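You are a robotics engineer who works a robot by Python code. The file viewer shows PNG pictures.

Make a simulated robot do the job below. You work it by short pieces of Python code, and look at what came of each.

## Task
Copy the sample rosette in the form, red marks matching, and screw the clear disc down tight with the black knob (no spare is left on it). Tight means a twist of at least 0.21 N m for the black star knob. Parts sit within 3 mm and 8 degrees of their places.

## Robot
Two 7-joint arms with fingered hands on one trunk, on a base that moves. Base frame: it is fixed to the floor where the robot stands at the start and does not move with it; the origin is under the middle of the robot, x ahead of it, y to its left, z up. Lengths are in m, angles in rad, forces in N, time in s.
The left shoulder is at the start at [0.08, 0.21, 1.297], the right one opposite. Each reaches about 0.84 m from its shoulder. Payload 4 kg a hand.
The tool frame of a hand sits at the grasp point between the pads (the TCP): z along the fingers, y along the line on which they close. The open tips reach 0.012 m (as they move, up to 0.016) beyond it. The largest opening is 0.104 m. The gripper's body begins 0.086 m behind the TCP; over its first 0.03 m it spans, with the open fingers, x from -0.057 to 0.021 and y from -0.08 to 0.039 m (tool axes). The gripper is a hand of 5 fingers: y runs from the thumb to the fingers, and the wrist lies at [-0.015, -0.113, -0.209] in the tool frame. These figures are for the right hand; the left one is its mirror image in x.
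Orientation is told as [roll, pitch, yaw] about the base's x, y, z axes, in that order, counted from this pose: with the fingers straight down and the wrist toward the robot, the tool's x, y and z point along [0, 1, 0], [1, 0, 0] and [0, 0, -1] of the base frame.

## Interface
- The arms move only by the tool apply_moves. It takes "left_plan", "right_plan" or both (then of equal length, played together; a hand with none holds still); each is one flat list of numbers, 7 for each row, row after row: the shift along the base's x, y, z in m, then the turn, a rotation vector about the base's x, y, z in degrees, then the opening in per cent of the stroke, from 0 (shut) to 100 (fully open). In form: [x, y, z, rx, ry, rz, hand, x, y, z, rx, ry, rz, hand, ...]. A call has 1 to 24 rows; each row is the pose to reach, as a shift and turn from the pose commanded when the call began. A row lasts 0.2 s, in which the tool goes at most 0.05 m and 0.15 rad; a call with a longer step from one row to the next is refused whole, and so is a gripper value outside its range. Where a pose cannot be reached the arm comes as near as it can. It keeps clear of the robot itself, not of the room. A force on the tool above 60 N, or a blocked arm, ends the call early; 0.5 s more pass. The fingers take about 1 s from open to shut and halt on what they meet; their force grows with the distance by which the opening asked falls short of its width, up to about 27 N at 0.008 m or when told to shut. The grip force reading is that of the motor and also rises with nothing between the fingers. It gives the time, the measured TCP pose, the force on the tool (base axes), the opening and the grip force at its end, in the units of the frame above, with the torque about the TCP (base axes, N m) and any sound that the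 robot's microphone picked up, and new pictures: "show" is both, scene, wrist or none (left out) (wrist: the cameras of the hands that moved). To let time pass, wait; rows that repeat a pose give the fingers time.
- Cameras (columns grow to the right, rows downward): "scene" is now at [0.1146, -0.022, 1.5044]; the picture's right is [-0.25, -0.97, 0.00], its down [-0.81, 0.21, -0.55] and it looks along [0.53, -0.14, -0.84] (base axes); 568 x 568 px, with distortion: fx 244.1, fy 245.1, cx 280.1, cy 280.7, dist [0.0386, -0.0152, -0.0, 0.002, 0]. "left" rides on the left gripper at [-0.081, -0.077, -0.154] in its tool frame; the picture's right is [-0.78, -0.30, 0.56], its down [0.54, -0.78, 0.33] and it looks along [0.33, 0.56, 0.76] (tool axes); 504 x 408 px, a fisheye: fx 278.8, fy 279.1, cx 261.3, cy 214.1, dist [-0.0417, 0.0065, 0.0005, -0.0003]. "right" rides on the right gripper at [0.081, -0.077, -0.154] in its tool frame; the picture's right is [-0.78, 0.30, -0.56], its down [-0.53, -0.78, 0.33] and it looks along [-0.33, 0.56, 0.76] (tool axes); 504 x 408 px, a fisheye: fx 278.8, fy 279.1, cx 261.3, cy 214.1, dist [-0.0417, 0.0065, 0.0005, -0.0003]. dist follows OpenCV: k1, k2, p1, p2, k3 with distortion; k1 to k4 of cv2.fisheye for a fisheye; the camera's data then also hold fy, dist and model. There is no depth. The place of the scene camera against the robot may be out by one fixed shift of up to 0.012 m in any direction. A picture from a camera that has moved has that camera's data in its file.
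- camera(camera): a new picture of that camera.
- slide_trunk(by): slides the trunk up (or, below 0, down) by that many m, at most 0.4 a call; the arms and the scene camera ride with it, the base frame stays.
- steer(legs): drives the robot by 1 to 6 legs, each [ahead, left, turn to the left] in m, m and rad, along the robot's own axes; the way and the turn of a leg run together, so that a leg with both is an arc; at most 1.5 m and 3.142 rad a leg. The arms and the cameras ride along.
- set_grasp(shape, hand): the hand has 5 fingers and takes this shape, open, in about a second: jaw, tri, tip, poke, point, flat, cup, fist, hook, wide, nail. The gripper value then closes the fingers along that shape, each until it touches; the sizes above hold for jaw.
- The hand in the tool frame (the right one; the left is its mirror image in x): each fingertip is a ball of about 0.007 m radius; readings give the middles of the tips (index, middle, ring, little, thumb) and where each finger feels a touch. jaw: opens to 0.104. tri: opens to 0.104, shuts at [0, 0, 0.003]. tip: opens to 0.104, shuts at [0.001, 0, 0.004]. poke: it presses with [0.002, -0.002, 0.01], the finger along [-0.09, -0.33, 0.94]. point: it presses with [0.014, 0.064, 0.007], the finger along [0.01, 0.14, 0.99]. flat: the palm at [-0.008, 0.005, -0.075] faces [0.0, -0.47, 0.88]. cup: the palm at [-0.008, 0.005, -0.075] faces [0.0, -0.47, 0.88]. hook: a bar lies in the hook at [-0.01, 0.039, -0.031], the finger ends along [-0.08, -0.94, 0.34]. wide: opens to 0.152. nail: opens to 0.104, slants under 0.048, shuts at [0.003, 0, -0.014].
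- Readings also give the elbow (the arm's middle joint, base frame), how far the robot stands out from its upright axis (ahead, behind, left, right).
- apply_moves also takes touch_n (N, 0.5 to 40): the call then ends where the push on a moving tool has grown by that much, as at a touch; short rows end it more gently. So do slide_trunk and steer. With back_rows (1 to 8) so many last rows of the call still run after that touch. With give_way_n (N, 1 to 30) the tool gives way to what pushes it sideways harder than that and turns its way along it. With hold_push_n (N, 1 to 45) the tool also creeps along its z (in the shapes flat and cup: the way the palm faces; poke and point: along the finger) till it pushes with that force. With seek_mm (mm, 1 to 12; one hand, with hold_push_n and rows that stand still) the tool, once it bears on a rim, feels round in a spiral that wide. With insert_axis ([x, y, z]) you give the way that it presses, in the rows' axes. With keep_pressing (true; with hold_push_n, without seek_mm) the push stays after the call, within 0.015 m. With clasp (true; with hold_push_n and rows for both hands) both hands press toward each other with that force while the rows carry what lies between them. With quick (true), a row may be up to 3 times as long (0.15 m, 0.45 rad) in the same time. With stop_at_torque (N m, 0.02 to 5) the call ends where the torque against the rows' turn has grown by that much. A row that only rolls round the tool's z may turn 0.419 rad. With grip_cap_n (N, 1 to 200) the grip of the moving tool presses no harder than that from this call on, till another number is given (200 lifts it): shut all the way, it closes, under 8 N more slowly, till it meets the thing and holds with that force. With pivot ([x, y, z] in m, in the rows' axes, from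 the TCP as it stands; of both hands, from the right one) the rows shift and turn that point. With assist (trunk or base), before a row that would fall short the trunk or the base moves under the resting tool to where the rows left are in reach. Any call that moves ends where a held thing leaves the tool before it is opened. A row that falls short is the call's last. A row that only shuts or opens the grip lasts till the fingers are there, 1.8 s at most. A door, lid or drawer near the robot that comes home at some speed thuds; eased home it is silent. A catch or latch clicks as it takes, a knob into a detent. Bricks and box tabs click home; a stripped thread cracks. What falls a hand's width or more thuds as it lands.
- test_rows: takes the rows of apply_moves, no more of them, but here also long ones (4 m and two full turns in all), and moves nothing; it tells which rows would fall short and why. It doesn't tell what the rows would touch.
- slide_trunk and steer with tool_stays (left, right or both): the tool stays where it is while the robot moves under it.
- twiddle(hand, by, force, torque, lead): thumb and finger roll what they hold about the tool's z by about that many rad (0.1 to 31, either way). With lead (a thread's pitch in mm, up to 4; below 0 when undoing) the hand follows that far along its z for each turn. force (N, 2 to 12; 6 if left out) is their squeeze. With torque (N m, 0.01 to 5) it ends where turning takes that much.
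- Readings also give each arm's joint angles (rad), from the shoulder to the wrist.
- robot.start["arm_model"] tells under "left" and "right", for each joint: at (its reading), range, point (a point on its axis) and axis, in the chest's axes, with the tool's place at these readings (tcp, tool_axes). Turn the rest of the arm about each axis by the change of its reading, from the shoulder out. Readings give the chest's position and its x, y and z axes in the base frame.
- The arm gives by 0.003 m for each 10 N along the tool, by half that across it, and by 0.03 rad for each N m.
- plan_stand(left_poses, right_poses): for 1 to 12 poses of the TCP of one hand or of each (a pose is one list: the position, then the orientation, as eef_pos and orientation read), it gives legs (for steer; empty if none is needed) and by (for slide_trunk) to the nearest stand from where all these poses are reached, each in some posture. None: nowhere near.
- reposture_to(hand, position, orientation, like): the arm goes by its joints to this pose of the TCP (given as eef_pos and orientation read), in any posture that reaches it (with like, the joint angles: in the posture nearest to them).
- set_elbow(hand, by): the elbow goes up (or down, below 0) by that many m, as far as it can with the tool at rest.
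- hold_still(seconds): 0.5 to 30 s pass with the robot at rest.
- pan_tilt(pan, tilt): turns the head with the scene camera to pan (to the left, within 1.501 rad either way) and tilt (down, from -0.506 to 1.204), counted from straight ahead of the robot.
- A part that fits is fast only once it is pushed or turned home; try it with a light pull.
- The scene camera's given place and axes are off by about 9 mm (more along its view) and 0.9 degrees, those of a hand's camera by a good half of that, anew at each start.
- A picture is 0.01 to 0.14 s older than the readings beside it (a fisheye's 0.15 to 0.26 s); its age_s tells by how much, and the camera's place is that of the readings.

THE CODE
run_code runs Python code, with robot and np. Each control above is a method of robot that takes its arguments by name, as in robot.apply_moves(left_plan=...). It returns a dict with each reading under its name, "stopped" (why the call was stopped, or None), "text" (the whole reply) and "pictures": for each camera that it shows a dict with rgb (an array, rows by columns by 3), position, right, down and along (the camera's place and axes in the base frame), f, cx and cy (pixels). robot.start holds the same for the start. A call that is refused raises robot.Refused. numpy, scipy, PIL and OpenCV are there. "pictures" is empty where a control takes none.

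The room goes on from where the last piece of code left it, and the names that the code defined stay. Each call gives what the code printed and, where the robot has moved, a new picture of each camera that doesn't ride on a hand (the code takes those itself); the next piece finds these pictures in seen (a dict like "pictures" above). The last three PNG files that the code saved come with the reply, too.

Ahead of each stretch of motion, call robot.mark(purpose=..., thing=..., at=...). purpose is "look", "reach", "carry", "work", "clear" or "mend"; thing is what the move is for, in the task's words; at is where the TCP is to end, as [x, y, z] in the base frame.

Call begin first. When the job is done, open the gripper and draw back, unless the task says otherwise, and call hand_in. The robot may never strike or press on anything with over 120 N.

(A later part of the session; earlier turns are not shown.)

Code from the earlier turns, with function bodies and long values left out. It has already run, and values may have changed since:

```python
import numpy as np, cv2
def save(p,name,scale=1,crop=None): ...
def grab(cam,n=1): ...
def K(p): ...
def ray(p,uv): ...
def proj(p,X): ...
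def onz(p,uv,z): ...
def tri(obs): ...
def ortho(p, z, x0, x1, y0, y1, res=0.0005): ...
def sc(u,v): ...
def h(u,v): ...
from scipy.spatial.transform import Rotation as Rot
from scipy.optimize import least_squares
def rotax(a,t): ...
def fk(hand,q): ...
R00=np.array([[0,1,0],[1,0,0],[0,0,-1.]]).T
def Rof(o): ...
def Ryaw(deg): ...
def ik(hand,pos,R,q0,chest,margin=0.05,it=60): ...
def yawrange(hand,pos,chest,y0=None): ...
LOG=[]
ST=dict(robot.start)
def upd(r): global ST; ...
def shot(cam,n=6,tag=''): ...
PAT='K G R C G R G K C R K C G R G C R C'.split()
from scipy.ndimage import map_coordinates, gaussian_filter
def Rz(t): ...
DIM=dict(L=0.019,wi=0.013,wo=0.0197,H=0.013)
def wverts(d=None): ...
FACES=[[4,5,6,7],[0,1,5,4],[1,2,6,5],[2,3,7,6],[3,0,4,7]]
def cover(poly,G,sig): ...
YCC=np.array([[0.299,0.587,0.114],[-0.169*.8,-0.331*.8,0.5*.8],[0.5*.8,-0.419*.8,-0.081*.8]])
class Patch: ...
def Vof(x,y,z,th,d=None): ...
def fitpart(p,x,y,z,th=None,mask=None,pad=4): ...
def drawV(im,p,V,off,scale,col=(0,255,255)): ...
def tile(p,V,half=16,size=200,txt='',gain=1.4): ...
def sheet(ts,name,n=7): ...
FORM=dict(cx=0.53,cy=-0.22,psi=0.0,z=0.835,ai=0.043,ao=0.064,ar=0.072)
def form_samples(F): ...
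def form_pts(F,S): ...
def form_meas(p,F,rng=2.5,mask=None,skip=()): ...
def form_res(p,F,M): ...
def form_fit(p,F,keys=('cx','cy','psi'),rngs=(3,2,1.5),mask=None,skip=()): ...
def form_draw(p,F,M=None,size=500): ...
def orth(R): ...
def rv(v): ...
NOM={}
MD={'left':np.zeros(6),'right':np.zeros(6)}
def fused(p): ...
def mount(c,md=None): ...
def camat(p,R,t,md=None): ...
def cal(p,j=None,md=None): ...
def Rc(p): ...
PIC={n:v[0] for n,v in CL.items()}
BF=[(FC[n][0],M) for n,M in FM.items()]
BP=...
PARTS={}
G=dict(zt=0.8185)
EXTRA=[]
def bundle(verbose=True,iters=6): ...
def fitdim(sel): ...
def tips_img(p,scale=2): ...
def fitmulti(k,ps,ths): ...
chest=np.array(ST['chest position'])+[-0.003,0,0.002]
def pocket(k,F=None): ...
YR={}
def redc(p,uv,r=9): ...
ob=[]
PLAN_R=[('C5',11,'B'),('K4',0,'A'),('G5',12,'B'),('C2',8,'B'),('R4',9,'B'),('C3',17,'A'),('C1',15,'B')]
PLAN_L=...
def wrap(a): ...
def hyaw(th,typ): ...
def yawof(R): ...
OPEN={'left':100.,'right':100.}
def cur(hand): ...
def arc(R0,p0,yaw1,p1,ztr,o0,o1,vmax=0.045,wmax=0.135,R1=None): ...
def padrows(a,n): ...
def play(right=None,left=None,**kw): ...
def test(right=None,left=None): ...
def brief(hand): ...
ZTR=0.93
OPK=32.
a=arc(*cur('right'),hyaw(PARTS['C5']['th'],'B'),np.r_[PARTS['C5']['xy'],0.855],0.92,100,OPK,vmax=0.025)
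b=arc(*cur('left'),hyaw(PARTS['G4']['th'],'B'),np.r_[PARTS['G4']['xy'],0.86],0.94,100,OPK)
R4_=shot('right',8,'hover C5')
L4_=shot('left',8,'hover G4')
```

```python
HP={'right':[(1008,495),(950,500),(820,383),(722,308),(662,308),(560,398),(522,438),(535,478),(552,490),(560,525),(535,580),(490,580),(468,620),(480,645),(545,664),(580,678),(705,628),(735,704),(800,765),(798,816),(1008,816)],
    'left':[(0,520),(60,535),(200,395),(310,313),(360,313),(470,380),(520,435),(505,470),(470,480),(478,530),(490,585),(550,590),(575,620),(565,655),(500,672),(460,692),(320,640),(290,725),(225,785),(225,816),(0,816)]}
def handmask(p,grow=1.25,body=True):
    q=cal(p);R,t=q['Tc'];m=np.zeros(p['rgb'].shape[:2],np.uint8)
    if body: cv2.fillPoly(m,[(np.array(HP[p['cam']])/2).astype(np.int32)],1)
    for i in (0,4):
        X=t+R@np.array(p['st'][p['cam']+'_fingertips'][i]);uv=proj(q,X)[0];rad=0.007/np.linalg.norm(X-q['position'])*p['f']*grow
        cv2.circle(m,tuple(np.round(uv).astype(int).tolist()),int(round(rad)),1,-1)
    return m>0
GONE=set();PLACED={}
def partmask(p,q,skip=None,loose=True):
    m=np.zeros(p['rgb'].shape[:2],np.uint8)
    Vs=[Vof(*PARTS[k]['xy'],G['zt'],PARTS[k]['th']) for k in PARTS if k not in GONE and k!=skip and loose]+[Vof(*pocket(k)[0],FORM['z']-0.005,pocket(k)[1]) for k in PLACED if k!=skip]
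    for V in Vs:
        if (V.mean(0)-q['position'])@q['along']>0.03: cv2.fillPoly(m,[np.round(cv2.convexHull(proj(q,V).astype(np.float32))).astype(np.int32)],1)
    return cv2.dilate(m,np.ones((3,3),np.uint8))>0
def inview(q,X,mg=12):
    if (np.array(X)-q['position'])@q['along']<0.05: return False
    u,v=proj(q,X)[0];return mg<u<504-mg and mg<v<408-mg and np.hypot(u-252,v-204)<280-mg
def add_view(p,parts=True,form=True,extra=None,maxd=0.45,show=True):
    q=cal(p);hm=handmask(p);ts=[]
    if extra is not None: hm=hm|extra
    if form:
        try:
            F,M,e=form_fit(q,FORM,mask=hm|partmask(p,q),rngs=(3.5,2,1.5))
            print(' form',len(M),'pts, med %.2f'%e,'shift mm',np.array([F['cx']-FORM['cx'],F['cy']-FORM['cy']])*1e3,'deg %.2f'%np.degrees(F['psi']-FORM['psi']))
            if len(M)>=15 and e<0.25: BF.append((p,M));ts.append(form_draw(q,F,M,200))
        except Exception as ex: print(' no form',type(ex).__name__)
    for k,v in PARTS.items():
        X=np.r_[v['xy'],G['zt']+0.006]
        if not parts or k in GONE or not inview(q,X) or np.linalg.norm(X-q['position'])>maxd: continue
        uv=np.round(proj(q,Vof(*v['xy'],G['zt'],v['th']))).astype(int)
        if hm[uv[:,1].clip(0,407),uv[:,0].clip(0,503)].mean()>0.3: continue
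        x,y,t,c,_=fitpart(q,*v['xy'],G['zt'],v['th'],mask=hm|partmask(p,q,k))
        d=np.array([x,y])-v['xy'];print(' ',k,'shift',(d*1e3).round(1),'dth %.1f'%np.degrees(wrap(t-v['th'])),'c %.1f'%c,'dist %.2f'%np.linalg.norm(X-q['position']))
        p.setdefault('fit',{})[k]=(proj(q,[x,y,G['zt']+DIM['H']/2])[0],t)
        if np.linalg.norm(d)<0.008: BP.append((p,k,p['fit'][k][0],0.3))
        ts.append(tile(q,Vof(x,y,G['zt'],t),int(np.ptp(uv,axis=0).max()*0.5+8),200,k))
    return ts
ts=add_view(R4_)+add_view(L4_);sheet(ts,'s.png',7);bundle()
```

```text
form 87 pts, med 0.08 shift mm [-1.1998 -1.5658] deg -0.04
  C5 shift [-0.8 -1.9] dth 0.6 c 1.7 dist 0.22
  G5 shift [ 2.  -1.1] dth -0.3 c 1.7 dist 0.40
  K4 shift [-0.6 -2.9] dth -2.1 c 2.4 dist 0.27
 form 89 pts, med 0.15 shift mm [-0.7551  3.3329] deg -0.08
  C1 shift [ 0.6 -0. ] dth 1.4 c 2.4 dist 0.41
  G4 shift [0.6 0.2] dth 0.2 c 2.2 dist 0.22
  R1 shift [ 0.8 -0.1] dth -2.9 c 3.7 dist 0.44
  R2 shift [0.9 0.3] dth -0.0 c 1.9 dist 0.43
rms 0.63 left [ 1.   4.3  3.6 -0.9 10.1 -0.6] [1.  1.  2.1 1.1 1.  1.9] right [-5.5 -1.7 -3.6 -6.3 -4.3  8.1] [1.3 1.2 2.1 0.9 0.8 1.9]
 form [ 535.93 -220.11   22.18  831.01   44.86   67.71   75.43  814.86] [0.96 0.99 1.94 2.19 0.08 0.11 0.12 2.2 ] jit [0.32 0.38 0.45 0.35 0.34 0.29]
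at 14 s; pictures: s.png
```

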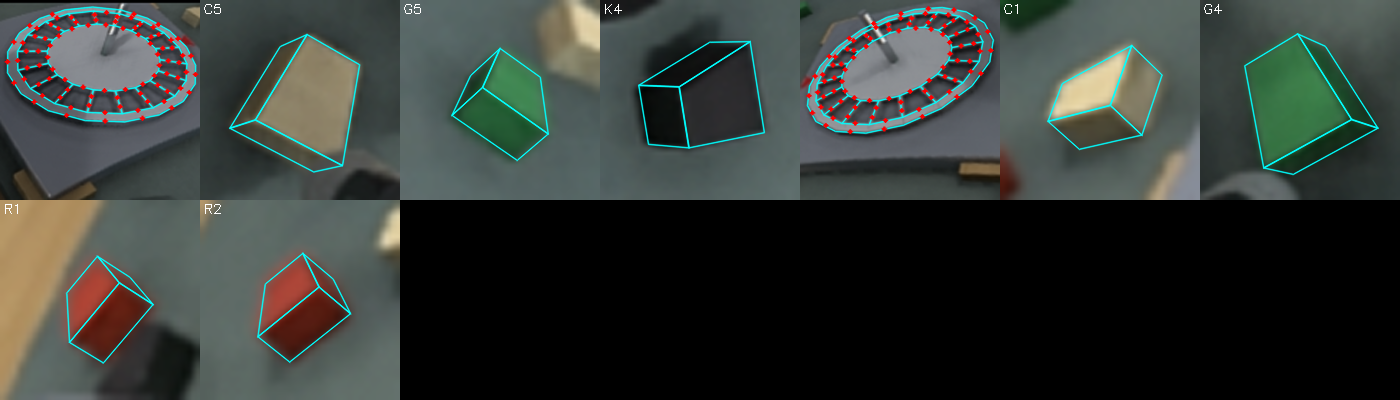

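```python
def fitdim2(sel):
    Ps=[]
    for p,k in sel:
        q=cal(p);m=handmask(p)|partmask(p,q,k);x,y,t,c,_=fitpart(q,*PARTS[k]['xy'],G['zt'],PARTS[k]['th'],mask=m);Ps.append((Patch(q,Vof(x,y,G['zt'],t),4,m),x,y,t))
    def f(a):
        d=dict(L=a[0]*1e-3,wi=a[1]*1e-3,wo=a[2]*1e-3,H=a[3]*1e-3)
        return np.concatenate([P.res(Vof(x+a[5+3*i]*1e-3,y+a[6+3*i]*1e-3,G['zt'],t+a[7+3*i]*0.1,d),a[4]) for i,(P,x,y,t) in enumerate(Ps)])
    r=least_squares(f,np.r_[[DIM[k]*1e3 for k in('L','wi','wo','H')],0.65,np.zeros(3*len(Ps))],loss='soft_l1',f_scale=8,max_nfev=20);return r.x[:5]
print(fitdim2([(R4_,'C5')]),fitdim2([(R4_,'K4')]),fitdim2([(L4_,'G4')]),fitdim2([(L4_,'C1'),(L4_,'R2')]))
def part_rel(p,k):
    """pose of loose part k as seen in picture p, and the tool pose of that picture"""
    q=cal(p);x,y,t,c,_=fitpart(q,*PARTS[k]['xy'],G['zt'],PARTS[k]['th'],mask=handmask(p)|partmask(p,q,k))
    return np.array([x,y]),t,q['Tc']
xy,th,(R,t)=part_rel(R4_,'C5');PARTS['C5']['th']=th
YC=-0.0004  # pinch middle along tool y
tgt=xy-R[:2,1]*YC;d=tgt-t[:2];dyaw=np.degrees(wrap(hyaw(th,'B')-yawof(R)));print('corr',d*1e3,dyaw,'z',t[2])
Rd=Rot.from_matrix((Rz(hyaw(th,'B'))@R00)@R.T).as_rotvec()*180/np.pi
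z1=G['zt']+0.019-t[2]
robot.mark(purpose='reach',thing='cream part',at=[*tgt.round(4).tolist(),0.828])
r=play(right=[[*d*0.8,z1*0.55,*Rd*0.8,OPK],[*d,z1,*Rd,OPK]]);brief('right')
r=play(right=[[0,0,-0.002*i,0,0,0,OPK] for i in range(1,8)],touch_n=2.0);print(r['text'])
R5_=shot('right',8,'touch C5');save(tips_img(R5_,5)[1000:1650,950:1600],'r.png',1.5)
```

```text
[21.9856 13.4474 20.704  12.89    0.7018] [21.4002 11.8134 20.5498 13.0267  0.5101] [20.627  12.4892 20.3781 16.2082  1.0169] [22.4684 13.9236 21.0467 12.859   0.7665]
corr [ 0.544  -3.6288] 0.7935882532884498 z 0.854807574968605
t 14.3 right pos [0.4672, -0.4737, 0.8335] ori [ 0.1  0.  20.8] F [-0.3, 0.7, 0.1] w 0.0343 fg 0.0 chest z 1.1968
STOPPED: stopped in row 7 (right hand): the force on the tool changed by as much as was asked; the commanded pose now lies on the row's line, as far along as the tool got
t: 16.3
left_eef_pos: [0.4803, 0.0358, 0.8597]
left_orientation: [-0.002, -0.003, -0.748]
left_contact_force: [0.0, -0.1, 0.0]
left_ft_torque: [0.0, 0.03, -0.04]
left_grip_width: 0.0302
left_finger_force: 0.1
left_shape: tip
left_fingertips: [[0.0005, 0.0231, 0.0032], [0.0086, -0.0035, -0.0462], [0.0255, -0.0073, -0.0547], [0.037, -0.0081, -0.0621], [-0.0007, -0.0243, 0.0025]]
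left_joint angles: [0.246, 0.183, 0.201, 1.932, 0.581, -1.803, -0.967]
left_elbow: [0.1855, 0.0148, 0.8989]
right_eef_pos: [0.469, -0.4747, 0.8239]
right_orientation: [0.001, -0.002, 0.363]
right_contact_force: [0.3, 0.3, 1.0]
right_ft_torque: [0.02, 0.0, -0.02]
right_grip_width: 0.0343
right_finger_force: 0.1
right_shape: tip
right_fingertips: [[-0.0001, 0.0232, 0.0053], [-0.0087, -0.0039, -0.0468], [-0.0253, -0.0066, -0.0549], [-0.0367, -0.0088, -0.0621], [0.0004, -0.024, 0.0028]]
right_touch: [[0.0035, 0.0241, 0.0122], -, -, -, -]
right_joint angles: [0.182, -0.007, 0.316, 1.984, 0.476, -1.525, -0.771]
right_elbow: [0.1325, -0.4024, 0.8977]
right joints allow a turn about the tool's z of: [1.92, -0.873]
trunk travel left (down, up): [-0.572, 0.268]
robot x, y, heading: [0.0718, -0.2007, 0.001]
stands out: [0.47, 0.27, 0.381, 0.381]
chest position: [0.0734, -0.1998, 1.1968]
chest axes: [[1.0, 0.0002, -0.0017], [-0.0002, 1.0, 0.0], [0.0017, 0.0, 1.0]]
head pan, tilt: [-0.257, 0.99]
stopped in row 7 (right hand): the force on the tool changed by as much as was asked; the commanded pose now lies on the row's line, as far along as the tool got
at 16 s; pictures: scene, r.png
```

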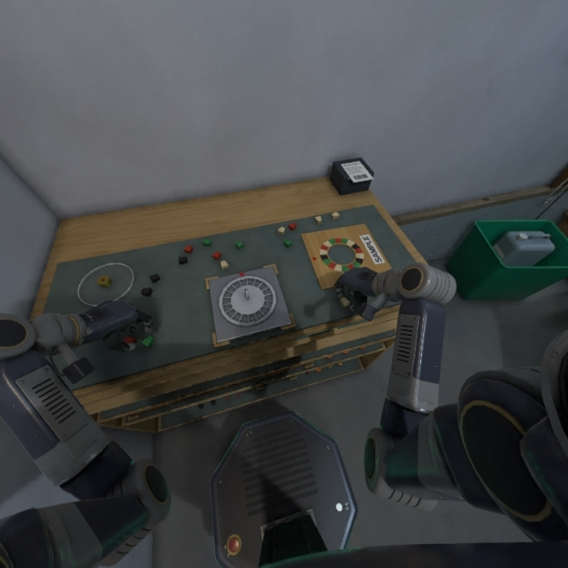

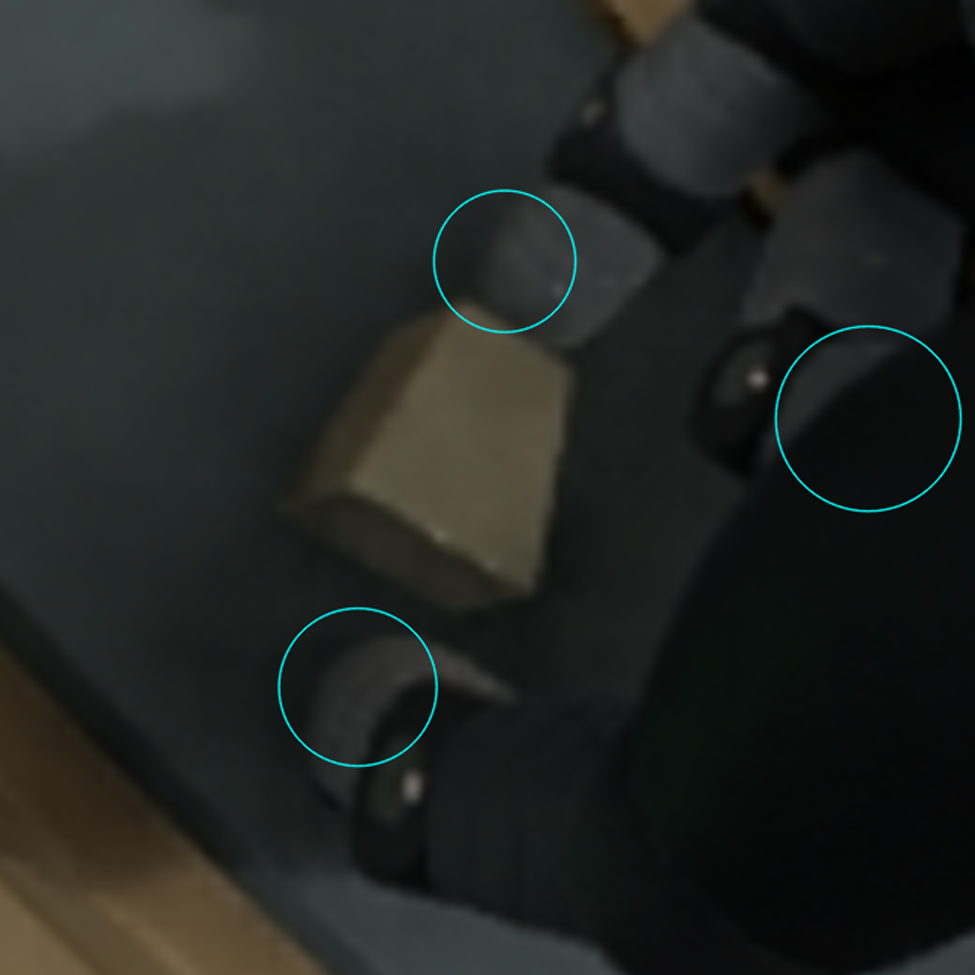

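```python
print(fused(R5_)[1])
ZT0=fused(R5_)[1][2]-0.011
EXTRA[:]=[lambda md,F,zt:(zt-ZT0)/0.0007]
DIM.update(L=0.0217,wi=0.0133,wo=0.0207,H=0.013)
bundle();ts=add_view(R5_);bundle();sheet(ts,'s.png',5)
def zoomhand(p,V=None,gain=2.2,size=700,half=50):
    q=cal(p);R,t=q['Tc'];c=np.round(proj(q,t+R@[0,0,0.006])[0]).astype(int);off=c-half;s=size/(2*half)
    im=cv2.resize(np.clip(255*(p['rgb'][off[1]:off[1]+2*half,off[0]:off[0]+2*half]/255.*gain)**0.9,0,255).astype(np.uint8),(size,size),interpolation=cv2.INTER_CUBIC)
    for i in (0,4):
        X=t+R@np.array(p['st'][p['cam']+'_fingertips'][i]);uv=proj(q,X)[0];rad=0.007/np.linalg.norm(X-q['position'])*p['f']
        cv2.circle(im,tuple(np.round(((uv-off+.5)*s-.5)*16).astype(int).tolist()),int(rad*s*16),(255,255,0),1,cv2.LINE_AA,4)
    for v in ([] if V is None else V): drawV(im,q,v,off,s)
    return im
save(np.hstack([zoomhand(R5_),zoomhand(L4_)]),'r.png')
xy,th,(R,t)=part_rel(R5_,'C5');print('part in tool',R.T@(np.r_[xy,G['zt']]-t)*1e3,np.degrees(wrap(hyaw(th,'B')-yawof(R))))
```

```text
[ 0.4691 -0.4742  0.8235]
rms 0.63 left [ 0.9  4.3  5.2 -0.9 10.  -0.6] [1.  1.  0.9 1.1 1.  1.9] right [-5.7 -1.8 -2.1 -6.3 -4.3  8.1] [1.3 1.2 0.9 0.9 0.8 1.9]
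 form [ 535.89 -220.2    22.2   829.33   44.87   67.73   75.45  812.65] [0.96 0.98 1.94 0.7  0.08 0.11 0.12 0.67] jit [0.31 0.39 0.45 0.35 0.34 0.29]
 form 52 pts, med 0.10 shift mm [ 0.9923 -0.4348] deg -0.04
  C2 shift [ 1.7 -0.3] dth 2.4 c 4.3 dist 0.44
  C5 shift [ 0.1 -1. ] dth -0.9 c 1.9 dist 0.19
  G5 shift [ 1.9 -0.9] dth -0.8 c 1.5 dist 0.38
  K4 shift [ 0.5 -1.2] dth -1.8 c 2.3 dist 0.24
  R4 shift [ 2.6 -1.8] dth 8.0 c 3.7 dist 0.45
rms 0.62 left [ 1.2  4.7  5.3 -1.1  9.8 -1.1] [0.9 0.9 0.9 1.1 1.  1.9] right [-5.4 -1.  -2.  -5.9 -4.6  7.5] [1.2 1.1 0.8 0.8 0.8 1.9]
 form [ 536.46 -220.03   22.69  829.37   44.86   67.68   75.42  812.66] [0.89 0.91 1.9  0.69 0.07 0.1  0.11 0.67] jit [0.33 0.4  0.44 0.38 0.35 0.36]
part in tool [ 0.786   0.8657 10.5697] -0.9781070457624171
at 16 s; pictures: s.png, r.png
```

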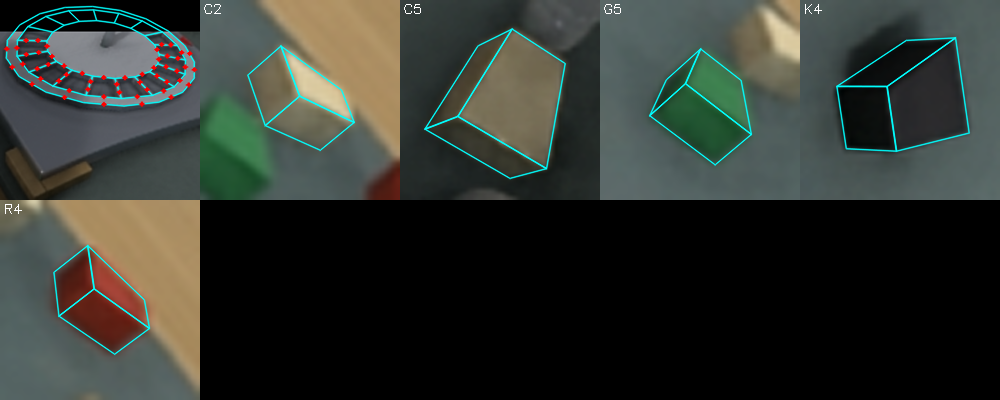

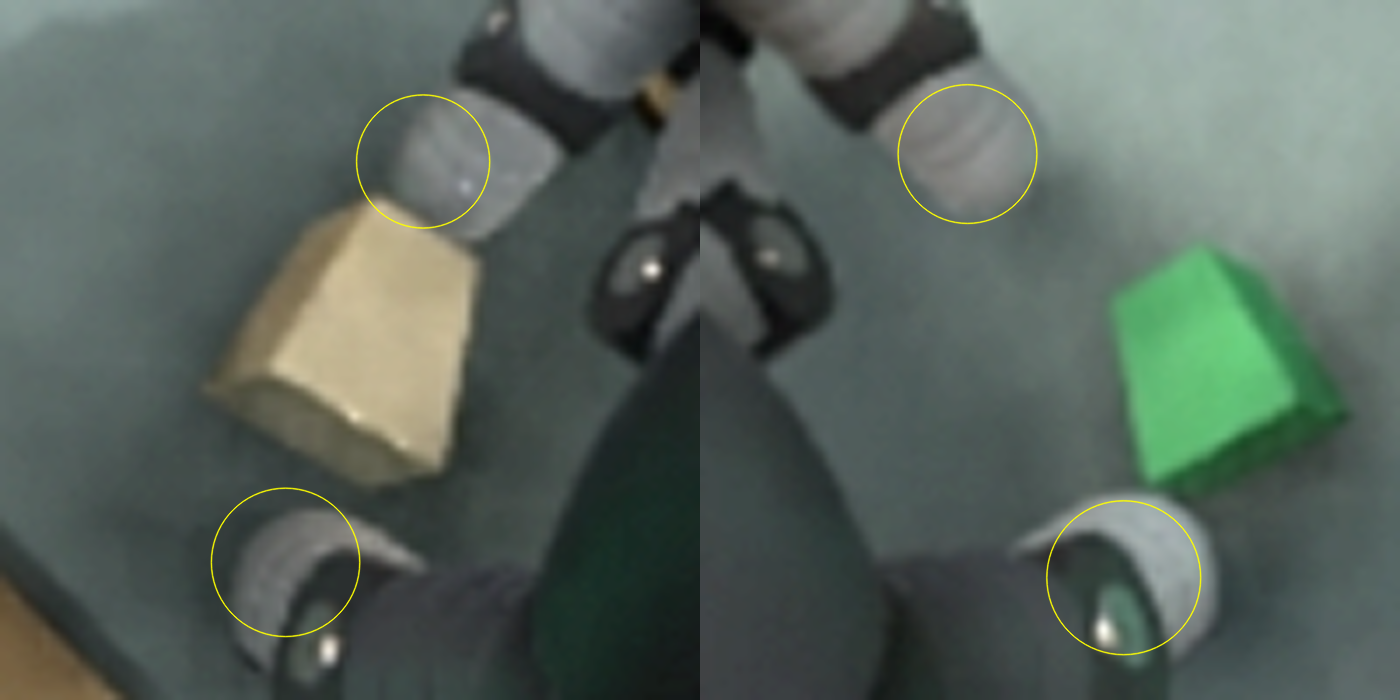

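```python
def toolview(p,cen,half=0.012,n=120,md=None):
    """picture resampled on a plane through tool point cen (right-hand axes), facing the camera"""
    s=1 if p['cam']=='right' else -1;q=camat(p,np.eye(3),np.zeros(3),md)
    w=np.array(cen)-NOM['right'][1];w/=np.linalg.norm(w);a=np.cross(NOM['right'][0][:,1],w);a/=np.linalg.norm(a);b=np.cross(w,a)
    g=np.linspace(-half,half,n);X=np.array(cen)+g[None,:,None]*a+g[:,None,None]*b;X=X*[s,1,1]
    uv=proj(q,X.reshape(-1,3)).reshape(n,n,2).astype(np.float32)
    return cv2.remap(p['rgb'],uv[...,0],uv[...,1],cv2.INTER_CUBIC)
A=toolview(R4_,[0,0,0],0.05,700);B=toolview(L4_,[0,0,0],0.05,700)
im=np.clip(np.hstack([A*2.6,B*1.7]),0,255).astype(np.uint8)
for i in range(0,1400,70): im[:,i]=(im[:,i]*0.6+[0,100,100]).astype(np.uint8)
for i in range(0,700,70): im[i]=(im[i]*0.6+[0,100,100]).astype(np.uint8)
save(im,'r.png')
```

```text
at 16 s; pictures: r.png
```

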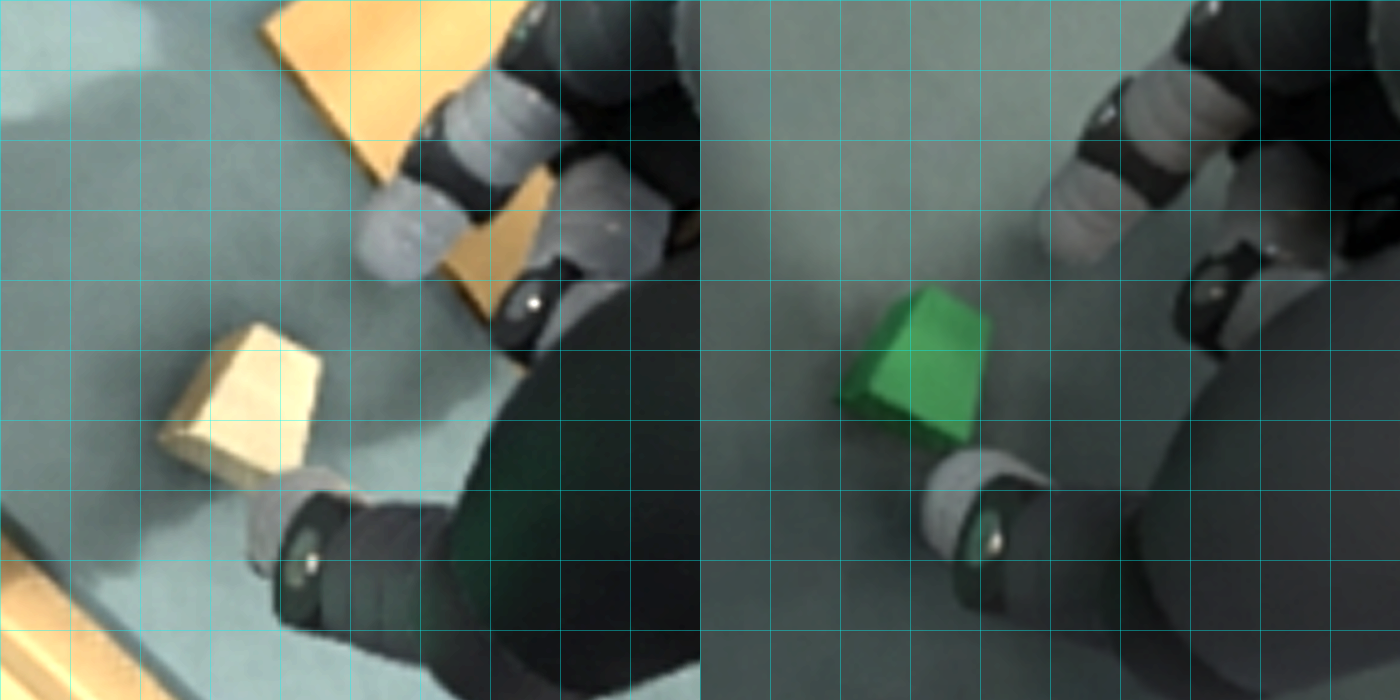

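```python
def tv_axes(cen):
    w=np.array(cen)-NOM['right'][1];w/=np.linalg.norm(w);a=np.cross(NOM['right'][0][:,1],w);a/=np.linalg.norm(a);return a,np.cross(w,a),w
a_,b_,w_=tv_axes([0,0,0.])
def tv2px(p,u,v):
    s=1 if p['cam']=='right' else -1
    return proj(camat(p,np.eye(3),np.zeros(3)),((u-349.5)/6990*a_+(v-349.5)/6990*b_)*[s,1,1])[0]
SYM=[(tv2px(R4_,357,240),tv2px(L4_,338,222)),(tv2px(R4_,248,515),tv2px(L4_,223,497)),(tv2px(R4_,497,315),tv2px(L4_,475,297))]
def sym_res(md,F,zt):
    out=[]
    for ur,ul in SYM:
        X=[]
        for p,uv,s in ((R4_,ur,1),(L4_,ul,-1)):
            q=camat(p,np.eye(3),np.zeros(3),md[p['cam']]);d=ray(q,[uv])[0]*[s,1,1];o=q['position']*[s,1,1];X.append(o-d*(o@w_)/(d@w_))
        out+=[(X[0]-X[1])@a_/0.0005,(X[0]-X[1])@b_/0.0005]
    return np.array(out)
EXTRA.append(sym_res);bundle();print(sym_res(MD,FORM,0))
save(np.hstack([zoomhand(R5_),zoomhand(L4_)]),'r.png')
xy,th,(R,t)=part_rel(R5_,'C5');print('part in tool',R.T@(np.r_[xy,G['zt']]-t)*1e3,np.degrees(wrap(hyaw(th,'B')-yawof(R))))
for p in LOG:
    if 'j' in p: print(p['cam'],p['tag'],(p['j']*1e3).round(1))
```

```text
rms 0.63 left [ 3.1  4.2  5.8 -1.8  9.8  0.4] [0.4 0.9 0.8 1.  1.  1.3] right [-2.9 -0.6 -1.7 -5.8 -4.6  9. ] [0.5 0.9 0.8 0.8 0.8 1.3]
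 form [ 536.43 -218.02   21.18  829.41   44.8    67.59   75.31  812.71] [0.8  0.28 1.32 0.69 0.07 0.09 0.1  0.67] jit [0.47 0.41 0.44 0.4  0.34 0.33]
[-0.6331 -0.1703  0.6344  0.4684  0.5299  0.0902]
part in tool [ 3.2623  1.093  10.6949] -1.1030653488414208
left start [-0.1 -0.1 -0.4  0.   0.1  0.1]
right start [-0.2 -0.1  0.2 -0.5 -0.5 -0.2]
left stand [-0.  -0.3 -0.7  0.3 -0.1 -0.1]
right stand [-0.5 -0.9  0.5 -0.4 -0.1 -0.6]
left low [ 0.8  0.2 -0.1  0.1 -0.5 -0.2]
right low [-0.5  0.1 -0.1  0.1  0.3  0.3]
right hover C5 [ 0.8  0.3 -0.2  0.9  0.1 -0.2]
left hover G4 [-0.3  0.3  0.9  0.1  0.5  0.3]
right touch C5 [ 0.1  0.6 -0.1 -0.3  0.3  0.5]
at 16 s; pictures: r.png
```

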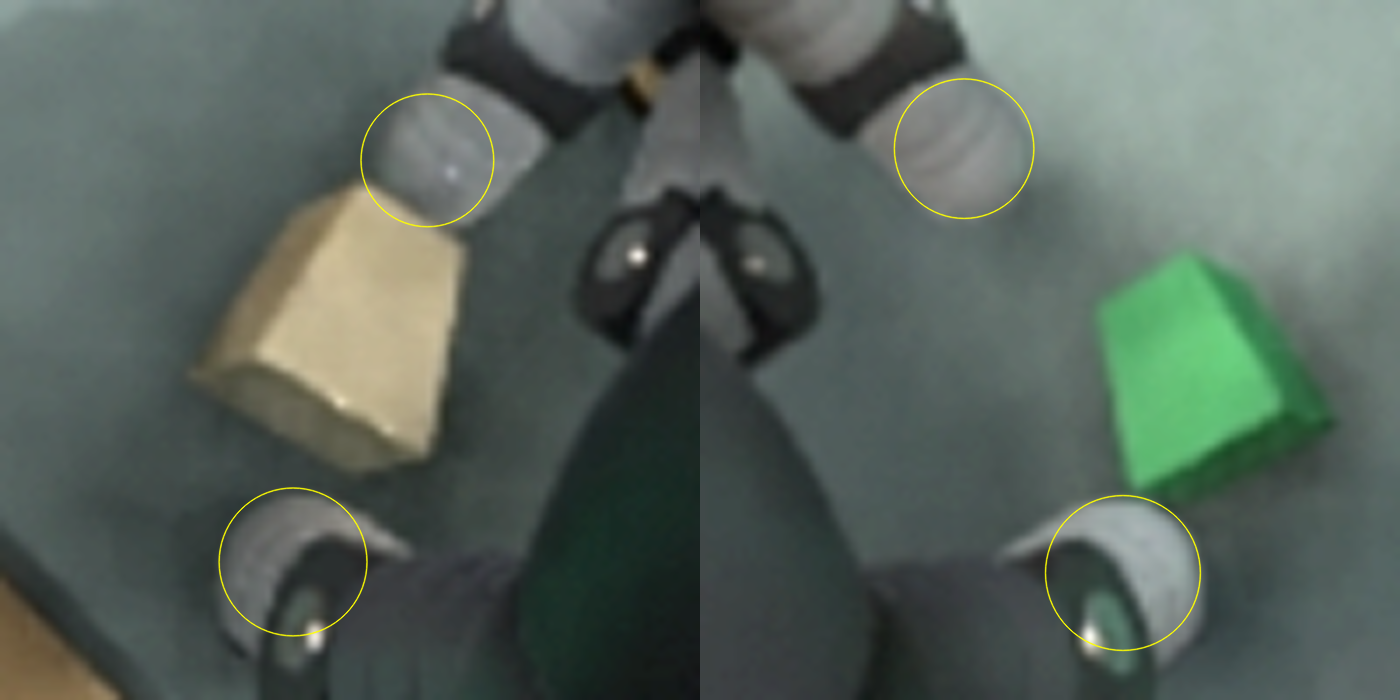

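```python
ZG=0.0137  # TCP above the mat at the pinch
tgt=np.r_[xy-R[:2,1]*YC,G['zt']+ZG];d=tgt-t;Rd=Rot.from_matrix((Rz(hyaw(th,'B'))@R00)@R.T).as_rotvec()*180/np.pi;print(d,Rd)
robot.mark(purpose='reach',thing='cream part',at=tgt.round(4).tolist())
r=play(right=[[*d,*Rd,OPK],[*d,*Rd,0]],grip_cap_n=7);print(r['text'])
R6_=shot('right',8,'grip C5')
xy,th,(R,t)=part_rel(R6_,'C5');print('part in tool',R.T@(np.r_[xy,G['zt']]-t)*1e3,np.degrees(wrap(hyaw(th,'B')-yawof(R))))
save(zoomhand(R6_,[Vof(*xy,G['zt'],th)]),'r.png')
```

```text
[0.0002 0.0036 0.003 ] [-0.0449  0.0422 -1.1031]
t: 18.0
left_eef_pos: [0.4801, 0.0359, 0.8598]
left_orientation: [-0.002, -0.003, -0.748]
left_contact_force: [0.1, -0.1, -0.1]
left_ft_torque: [0.0, 0.01, 0.0]
left_grip_width: 0.0302
left_finger_force: 0.1
left_shape: tip
left_fingertips: [[0.0005, 0.0231, 0.0032], [0.0086, -0.0035, -0.0462], [0.0255, -0.0073, -0.0547], [0.037, -0.0081, -0.0621], [-0.0007, -0.0243, 0.0025]]
left_joint angles: [0.246, 0.183, 0.201, 1.934, 0.581, -1.803, -0.967]
left_elbow: [0.1855, 0.0148, 0.8989]
right_eef_pos: [0.4692, -0.4693, 0.8282]
right_orientation: [0.001, -0.001, 0.344]
right_contact_force: [0.8, 0.2, -0.1]
right_ft_torque: [-0.02, -0.01, -0.04]
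right_grip_width: 0.0191
right_finger_force: 6.9
right_shape: tip
right_fingertips: [[0.0009, 0.0151, 0.004], [-0.0097, -0.0037, -0.0512], [-0.0252, -0.0065, -0.0592], [-0.0364, -0.0085, -0.065], [0.0, -0.0171, 0.0034]]
right_touch: [[0.0006, 0.01, 0.0045], -, -, -, [0.0005, -0.0123, 0.0031]]
right_joint angles: [0.169, -0.014, 0.304, 2.004, 0.459, -1.518, -0.731]
right_elbow: [0.1288, -0.3988, 0.8949]
right joints allow a turn about the tool's z of: [1.92, -0.873]
trunk travel left (down, up): [-0.572, 0.268]
robot x, y, heading: [0.0718, -0.2007, 0.001]
stands out: [0.469, 0.27, 0.381, 0.374]
chest position: [0.0732, -0.1998, 1.1968]
chest axes: [[1.0, 0.0002, -0.0016], [-0.0002, 1.0, 0.0], [0.0016, 0.0, 1.0]]
head pan, tilt: [-0.257, 0.99]
part in tool [-1.5764 -0.2331 15.1306] 1.197427912233901
at 18 s; pictures: scene, r.png
```

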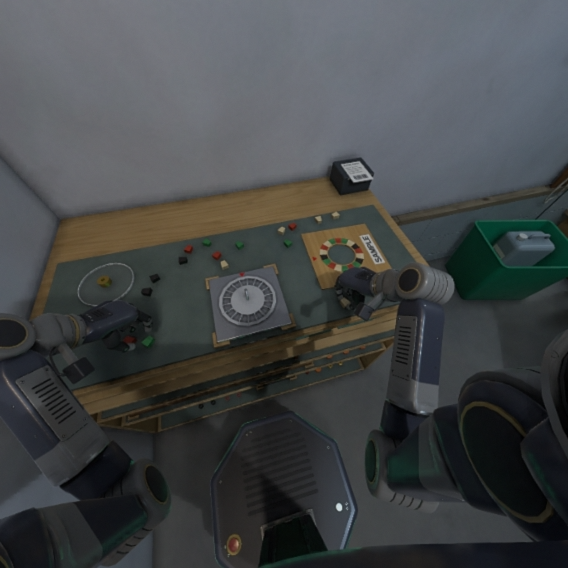

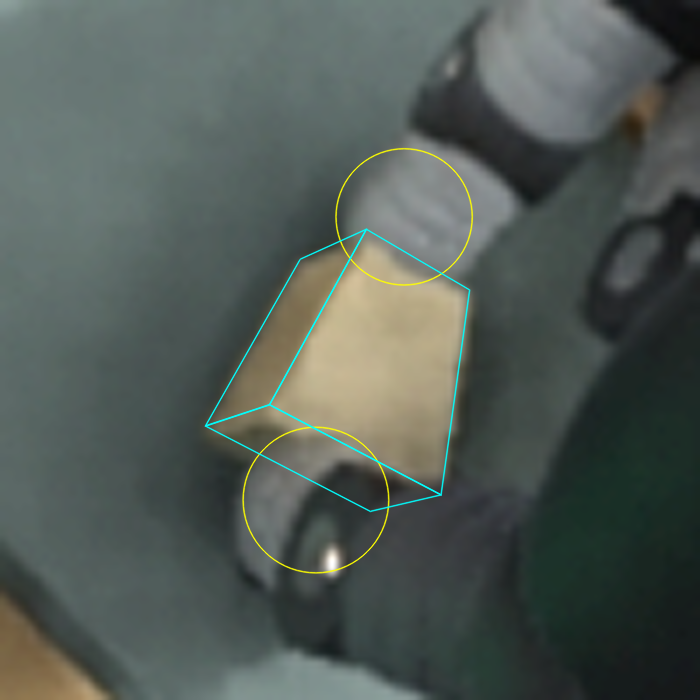

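```python
R6_=shot('right',16,'grip C5')
EDG=[(0,1),(1,2),(2,3),(3,0),(4,5),(5,6),(6,7),(7,4),(0,4),(1,5),(2,6),(3,7)]
def vis_edges(q,V):
    vf=[f for f in FACES if np.cross(V[f[1]]-V[f[0]],V[f[2]]-V[f[1]])@(q['position']-V[f[0]])>0]
    return [e for e in EDG if any(e[0] in f and e[1] in f for f in vf)]
def edge_meas(q,V,mask,rng=2.0,step=2.0):
    im=np.sqrt(q['rgb'].astype(float)+8)*16@YCC.T;H,W=im.shape[:2];uv=proj(q,V);out=[];s=np.arange(-rng-1.5,rng+1.51,0.125)
    for e in vis_edges(q,V):
        t=uv[e[1]]-uv[e[0]];Ln=np.linalg.norm(t)
        if Ln<5: continue
        t/=Ln;n=np.array([-t[1],t[0]]);m=max(1,int((Ln-3)/step))
        for f in (1.5+(np.arange(m)+.5)*(Ln-3)/m)/Ln:
            c=proj(q,V[e[0]]*(1-f)+V[e[1]]*f)[0];Q=c+s[:,None,None]*n+np.linspace(-1,1,3)[None,:,None]*t
            qi=np.round(Q[np.abs(s)<=1.5]).astype(int)
            if mask[qi[...,1].clip(0,H-1),qi[...,0].clip(0,W-1)].any(): continue
            pr=np.array([map_coordinates(im[...,ch],[Q[...,1],Q[...,0]],order=3,prefilter=False).mean(1) for ch in range(3)])
            d=np.linalg.norm(gaussian_filter(pr,(0,2),order=(0,1))*8,axis=0)
            j=np.argmax(np.where(np.abs(s)<=rng,d*np.exp(-0.5*(s/(1.5*rng))**2),-1))
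            while 0<j<len(s)-1 and (d[j+1]>d[j] or d[j-1]>d[j]): j+=1 if d[j+1]>d[j-1] else -1
            if abs(s[j])>=rng or d[j]<2.0: continue
            dj=0.5*(d[j-1]-d[j+1])/(d[j-1]-2*d[j]+d[j+1]);out.append((e,f,c+n*(s[j]+dj*0.125),n,min(1,d[j]/8)))
    return out
def edge_res(q,V,M):
    uv=proj(q,[V[m[0][0]]*(1-m[1])+V[m[0][1]]*m[1] for m in M]);return np.einsum('ij,ij->i',uv-np.array([m[2] for m in M]),np.array([m[3] for m in M]))*np.array([m[4] for m in M])
def edge_fit(q,Vfun,x0,sig,mask,rngs=(2.5,1.5,1.2)):
    """x in mm / deg with prior sigma sig around x0"""
    x=np.array(x0,float);x0=x.copy()
    for rg in rngs:
        M=edge_meas(q,Vfun(x),mask,rg)
        def f(a):
            e=edge_res(q,Vfun(a),M)/0.3;return np.r_[np.sign(e)*np.sqrt(np.log1p(e*e)),(a-x0)/np.array(sig)*0.7]
        r=least_squares(f,x);x=r.x
    return x,M,np.sqrt(np.diag(np.linalg.inv(r.jac.T@r.jac)))
def Vtool(a,typ,d=None):
    """held wedge in the tool frame; a = x,y,z of its bottom middle (mm), yaw, tilt about y, tilt about x (deg)"""
    Rp=R00.T@Rz(np.radians(a[3])+(np.pi if typ=='B' else 0));V=(wverts(d)-[0,0,0.010])@Rp.T
    return V@rv(np.radians([a[5],a[4],0])).T+np.array(a[:3])*1e-3-[0,0,0.010]
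def pinchmask(p):
    q=camat(p,np.eye(3),np.zeros(3));s=1 if p['cam']=='right' else -1;m=np.zeros(p['rgb'].shape[:2],np.uint8)
    for poly in PM: cv2.fillPoly(m,[np.round(proj(q,poly*[s,1,1])).astype(np.int32)],1)
    return m>0
im=toolview(R6_,[0,0,0],0.035,980);im=np.clip(im*2.6,0,255).astype(np.uint8)
for i in range(0,980,70): im[:,i]=(im[:,i]*0.6+[0,100,100]).astype(np.uint8);im[i]=(im[i]*0.6+[0,100,100]).astype(np.uint8)
save(im,'r.png')
```

```text
at 18 s; pictures: r.png
```

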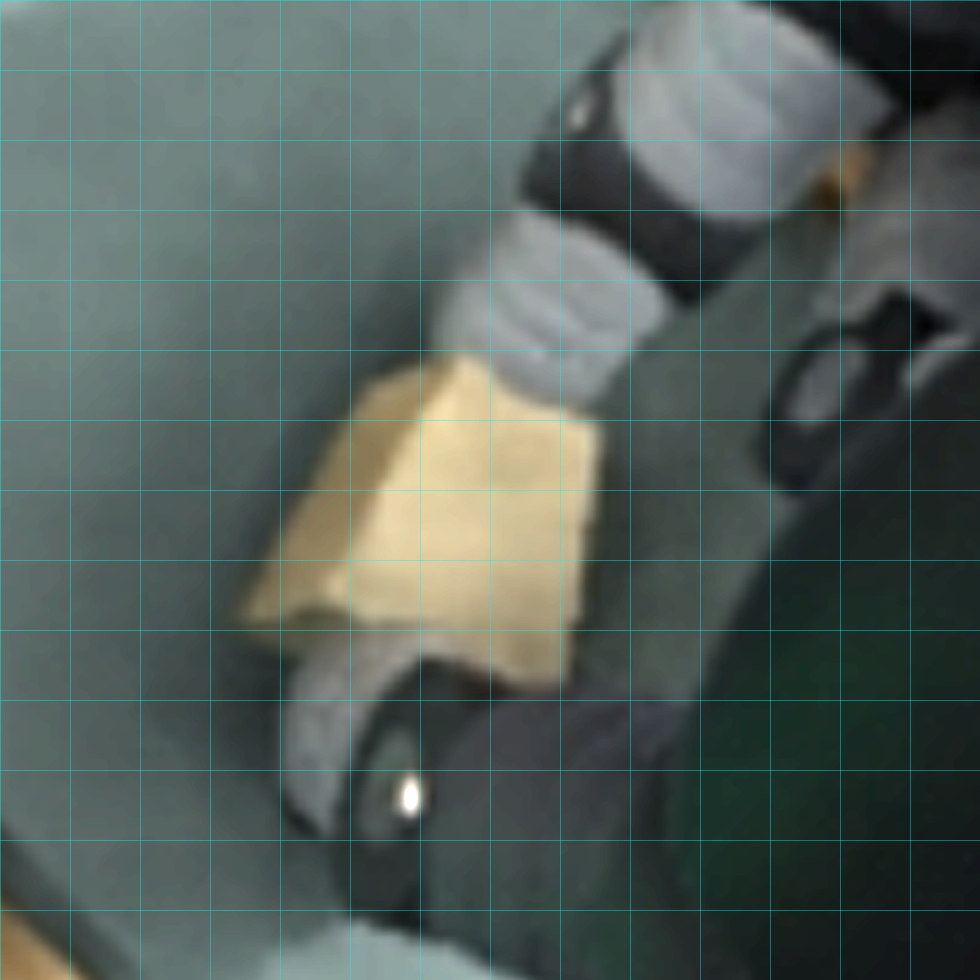

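```python
def tvp(pts): return np.array([(u-489.5)/13990*a_+(v-489.5)/13990*b_ for u,v in pts])
PM=[tvp([(432,340),(440,270),(520,180),(620,0),(900,0),(900,120),(690,320),(605,395),(585,408),(530,396),(492,368),(472,345)]),
    tvp([(280,740),(295,678),(340,635),(400,622),(460,644),(510,682),(680,700),(790,500),(980,340),(980,980),(480,980),(335,890)])]
# size by edges from the close views
def dim_edges(sel):
    D=dict(DIM);a=np.r_[[D[k]*1e3 for k in('L','wi','wo','H')],np.zeros(3*len(sel))]
    base=[(cal(p),handmask(p,1.0),*part_rel(p,k)[:2]) for p,k in sel]
    def Vs(a):
        d=dict(L=a[0]*1e-3,wi=a[1]*1e-3,wo=a[2]*1e-3,H=a[3]*1e-3);return [Vof(xy[0]+a[4+3*i]*1e-3,xy[1]+a[5+3*i]*1e-3,G['zt'],th+np.radians(a[6+3*i]),d) for i,(q,m,xy,th) in enumerate(base)]
    for rg in (2,1.2):
        Ms=[edge_meas(b[0],V,b[1],rg) for b,V in zip(base,Vs(a))]
        a=least_squares(lambda a:np.concatenate([edge_res(b[0],V,M) for b,V,M in zip(base,Vs(a),Ms)]),a,loss='cauchy',f_scale=0.3).x
    return a
for sel in ([(R4_,'C5'),(R5_,'C5')],[(R4_,'K4'),(R5_,'K4')],[(L4_,'G4')]): print(dim_edges(sel).round(2))
def inhand(p,typ,x0,sig):
    q=camat(p,np.eye(3),np.zeros(3));x,M,sd=edge_fit(q,lambda a:Vtool(a,typ),x0,sig,pinchmask(p));return x,M,sd
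def show_inhand(p,x,typ,M=(),extraV=(),gain=None,size=700,half=36):
    q=camat(p,np.eye(3),np.zeros(3));c=np.round(proj(q,[0,0,0.010])[0]).astype(int);off=c-half;s=size/(2*half);cr=p['rgb'][off[1]:off[1]+2*half,off[0]:off[0]+2*half].astype(float)
    gain=gain or min(3.0,230/np.percentile(cr,99));im=cv2.resize(np.clip(cr*gain,0,255).astype(np.uint8),(size,size),interpolation=cv2.INTER_CUBIC)
    drawV(im,q,Vtool(x,typ),off,s)
    for P in extraV: cv2.polylines(im,[np.round(((proj(q,P)-off+.5)*s-.5)*16).astype(np.int32)],True,(255,255,0),1,cv2.LINE_AA,4)
    for m in M: cv2.circle(im,tuple(np.round(((m[2]-off+.5)*s-.5)*16).astype(int).tolist()),32,(255,0,0),-1,cv2.LINE_AA,4)
    return im
zg=(fused(R6_)[1][2]-G['zt'])*1e3
x,M,sd=inhand(R6_,'B',[-1,-1,zg,0,0,0],[3,2,0.01,4,0.01,0.01]);print(x,sd,len(M));A=show_inhand(R6_,x,'B',M)
x2,M,sd=inhand(R6_,'B',x,[3,2,1,4,4,3]);print(x2,sd,len(M));save(np.hstack([A,show_inhand(R6_,x2,'B',M)]),'r.png')
```

```text
[22.07 13.37 20.94 12.91  0.04  0.01 -0.08  0.14 -0.04  0.39]
[21.77 12.44 20.46 13.13 -0.42  0.04  1.45 -0.44  0.13  1.7 ]
[21.95 12.8  20.8  13.15  0.07  0.03  0.04]
[-1.6696 -1.3518 15.1298  2.8944  0.0001 -0.0002] [0.0554 0.1318 0.0143 0.437  0.0143 0.0143] 44
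[-0.6774 -2.5131 12.9043  2.8613 -0.2507 -2.7215] [0.3095 0.3503 0.652  0.5217 0.5054 1.3245] 44
at 18 s; pictures: r.png
```

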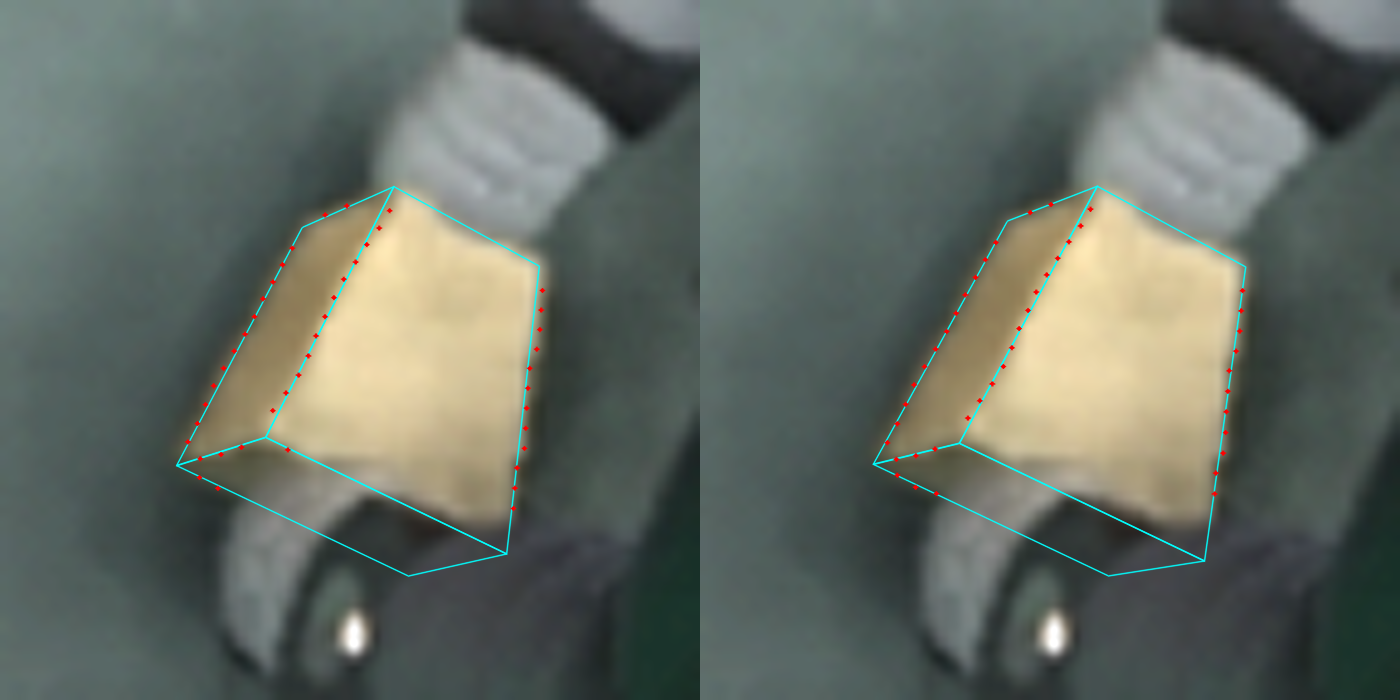

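```python
DIM.update(L=0.022,wi=0.013,wo=0.02075,H=0.013)
HELD=dict(name='C5',hand='right',k=11,typ='B');GONE.add('C5')
HELD['x'],M,sd=inhand(R6_,'B',[-1,-1,zg,0,0,0],[3,2,0.01,4,0.01,0.01]);print(HELD['x'])
def place_pose(k,typ,x,zb,F=None):
    """tool pose that puts the held wedge's bottom middle over pocket k at height zb"""
    xy,a=pocket(k,F);Rp=rv(np.radians([x[5],x[4],0]))@R00.T@Rz(np.radians(x[3])+(np.pi if typ=='B' else 0));R=Rz(a)@Rp.T
    b=Vtool(x,typ)[:4].mean(0);return R,np.r_[xy,zb]-R@b
def carry(hb=0.010):
    hd=HELD['hand'];R1,t1=place_pose(HELD['k'],HELD['typ'],HELD['x'],FORM['z']+hb);R0,t0=fused(LOG[-1]) if LOG[-1]['cam']==hd else cur(hd)
    y1=yawof(R1);y1=y1-2*np.pi if (hd=='left' and y1>2.2) else y1
    robot.mark(purpose='carry',thing={'C':'cream','R':'red','G':'green','K':'black'}[HELD['name'][0]]+' part to its pocket in the form',at=(t1-[0,0,hb+0.003]).round(4).tolist())
    a=arc(R0,t0,y1,t1,ZTR,0,0,R1=R1);r=play(**{hd:a});brief(hd);return shot(hd,12,'hover pocket %d'%HELD['k'])
P=carry(0.007);save(P,'r.png',2)
```

```text
[-1.6336 -1.2284 15.1299  2.963   0.0001 -0.0002]
t 20.4 right pos [0.4938, -0.2519, 0.8498] ori [-0.2  0.2 37.9] F [-0.5, 0.2, 0.4] w 0.0188 fg 7.4 chest z 1.1968
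at 20 s; pictures: scene, r.png
```

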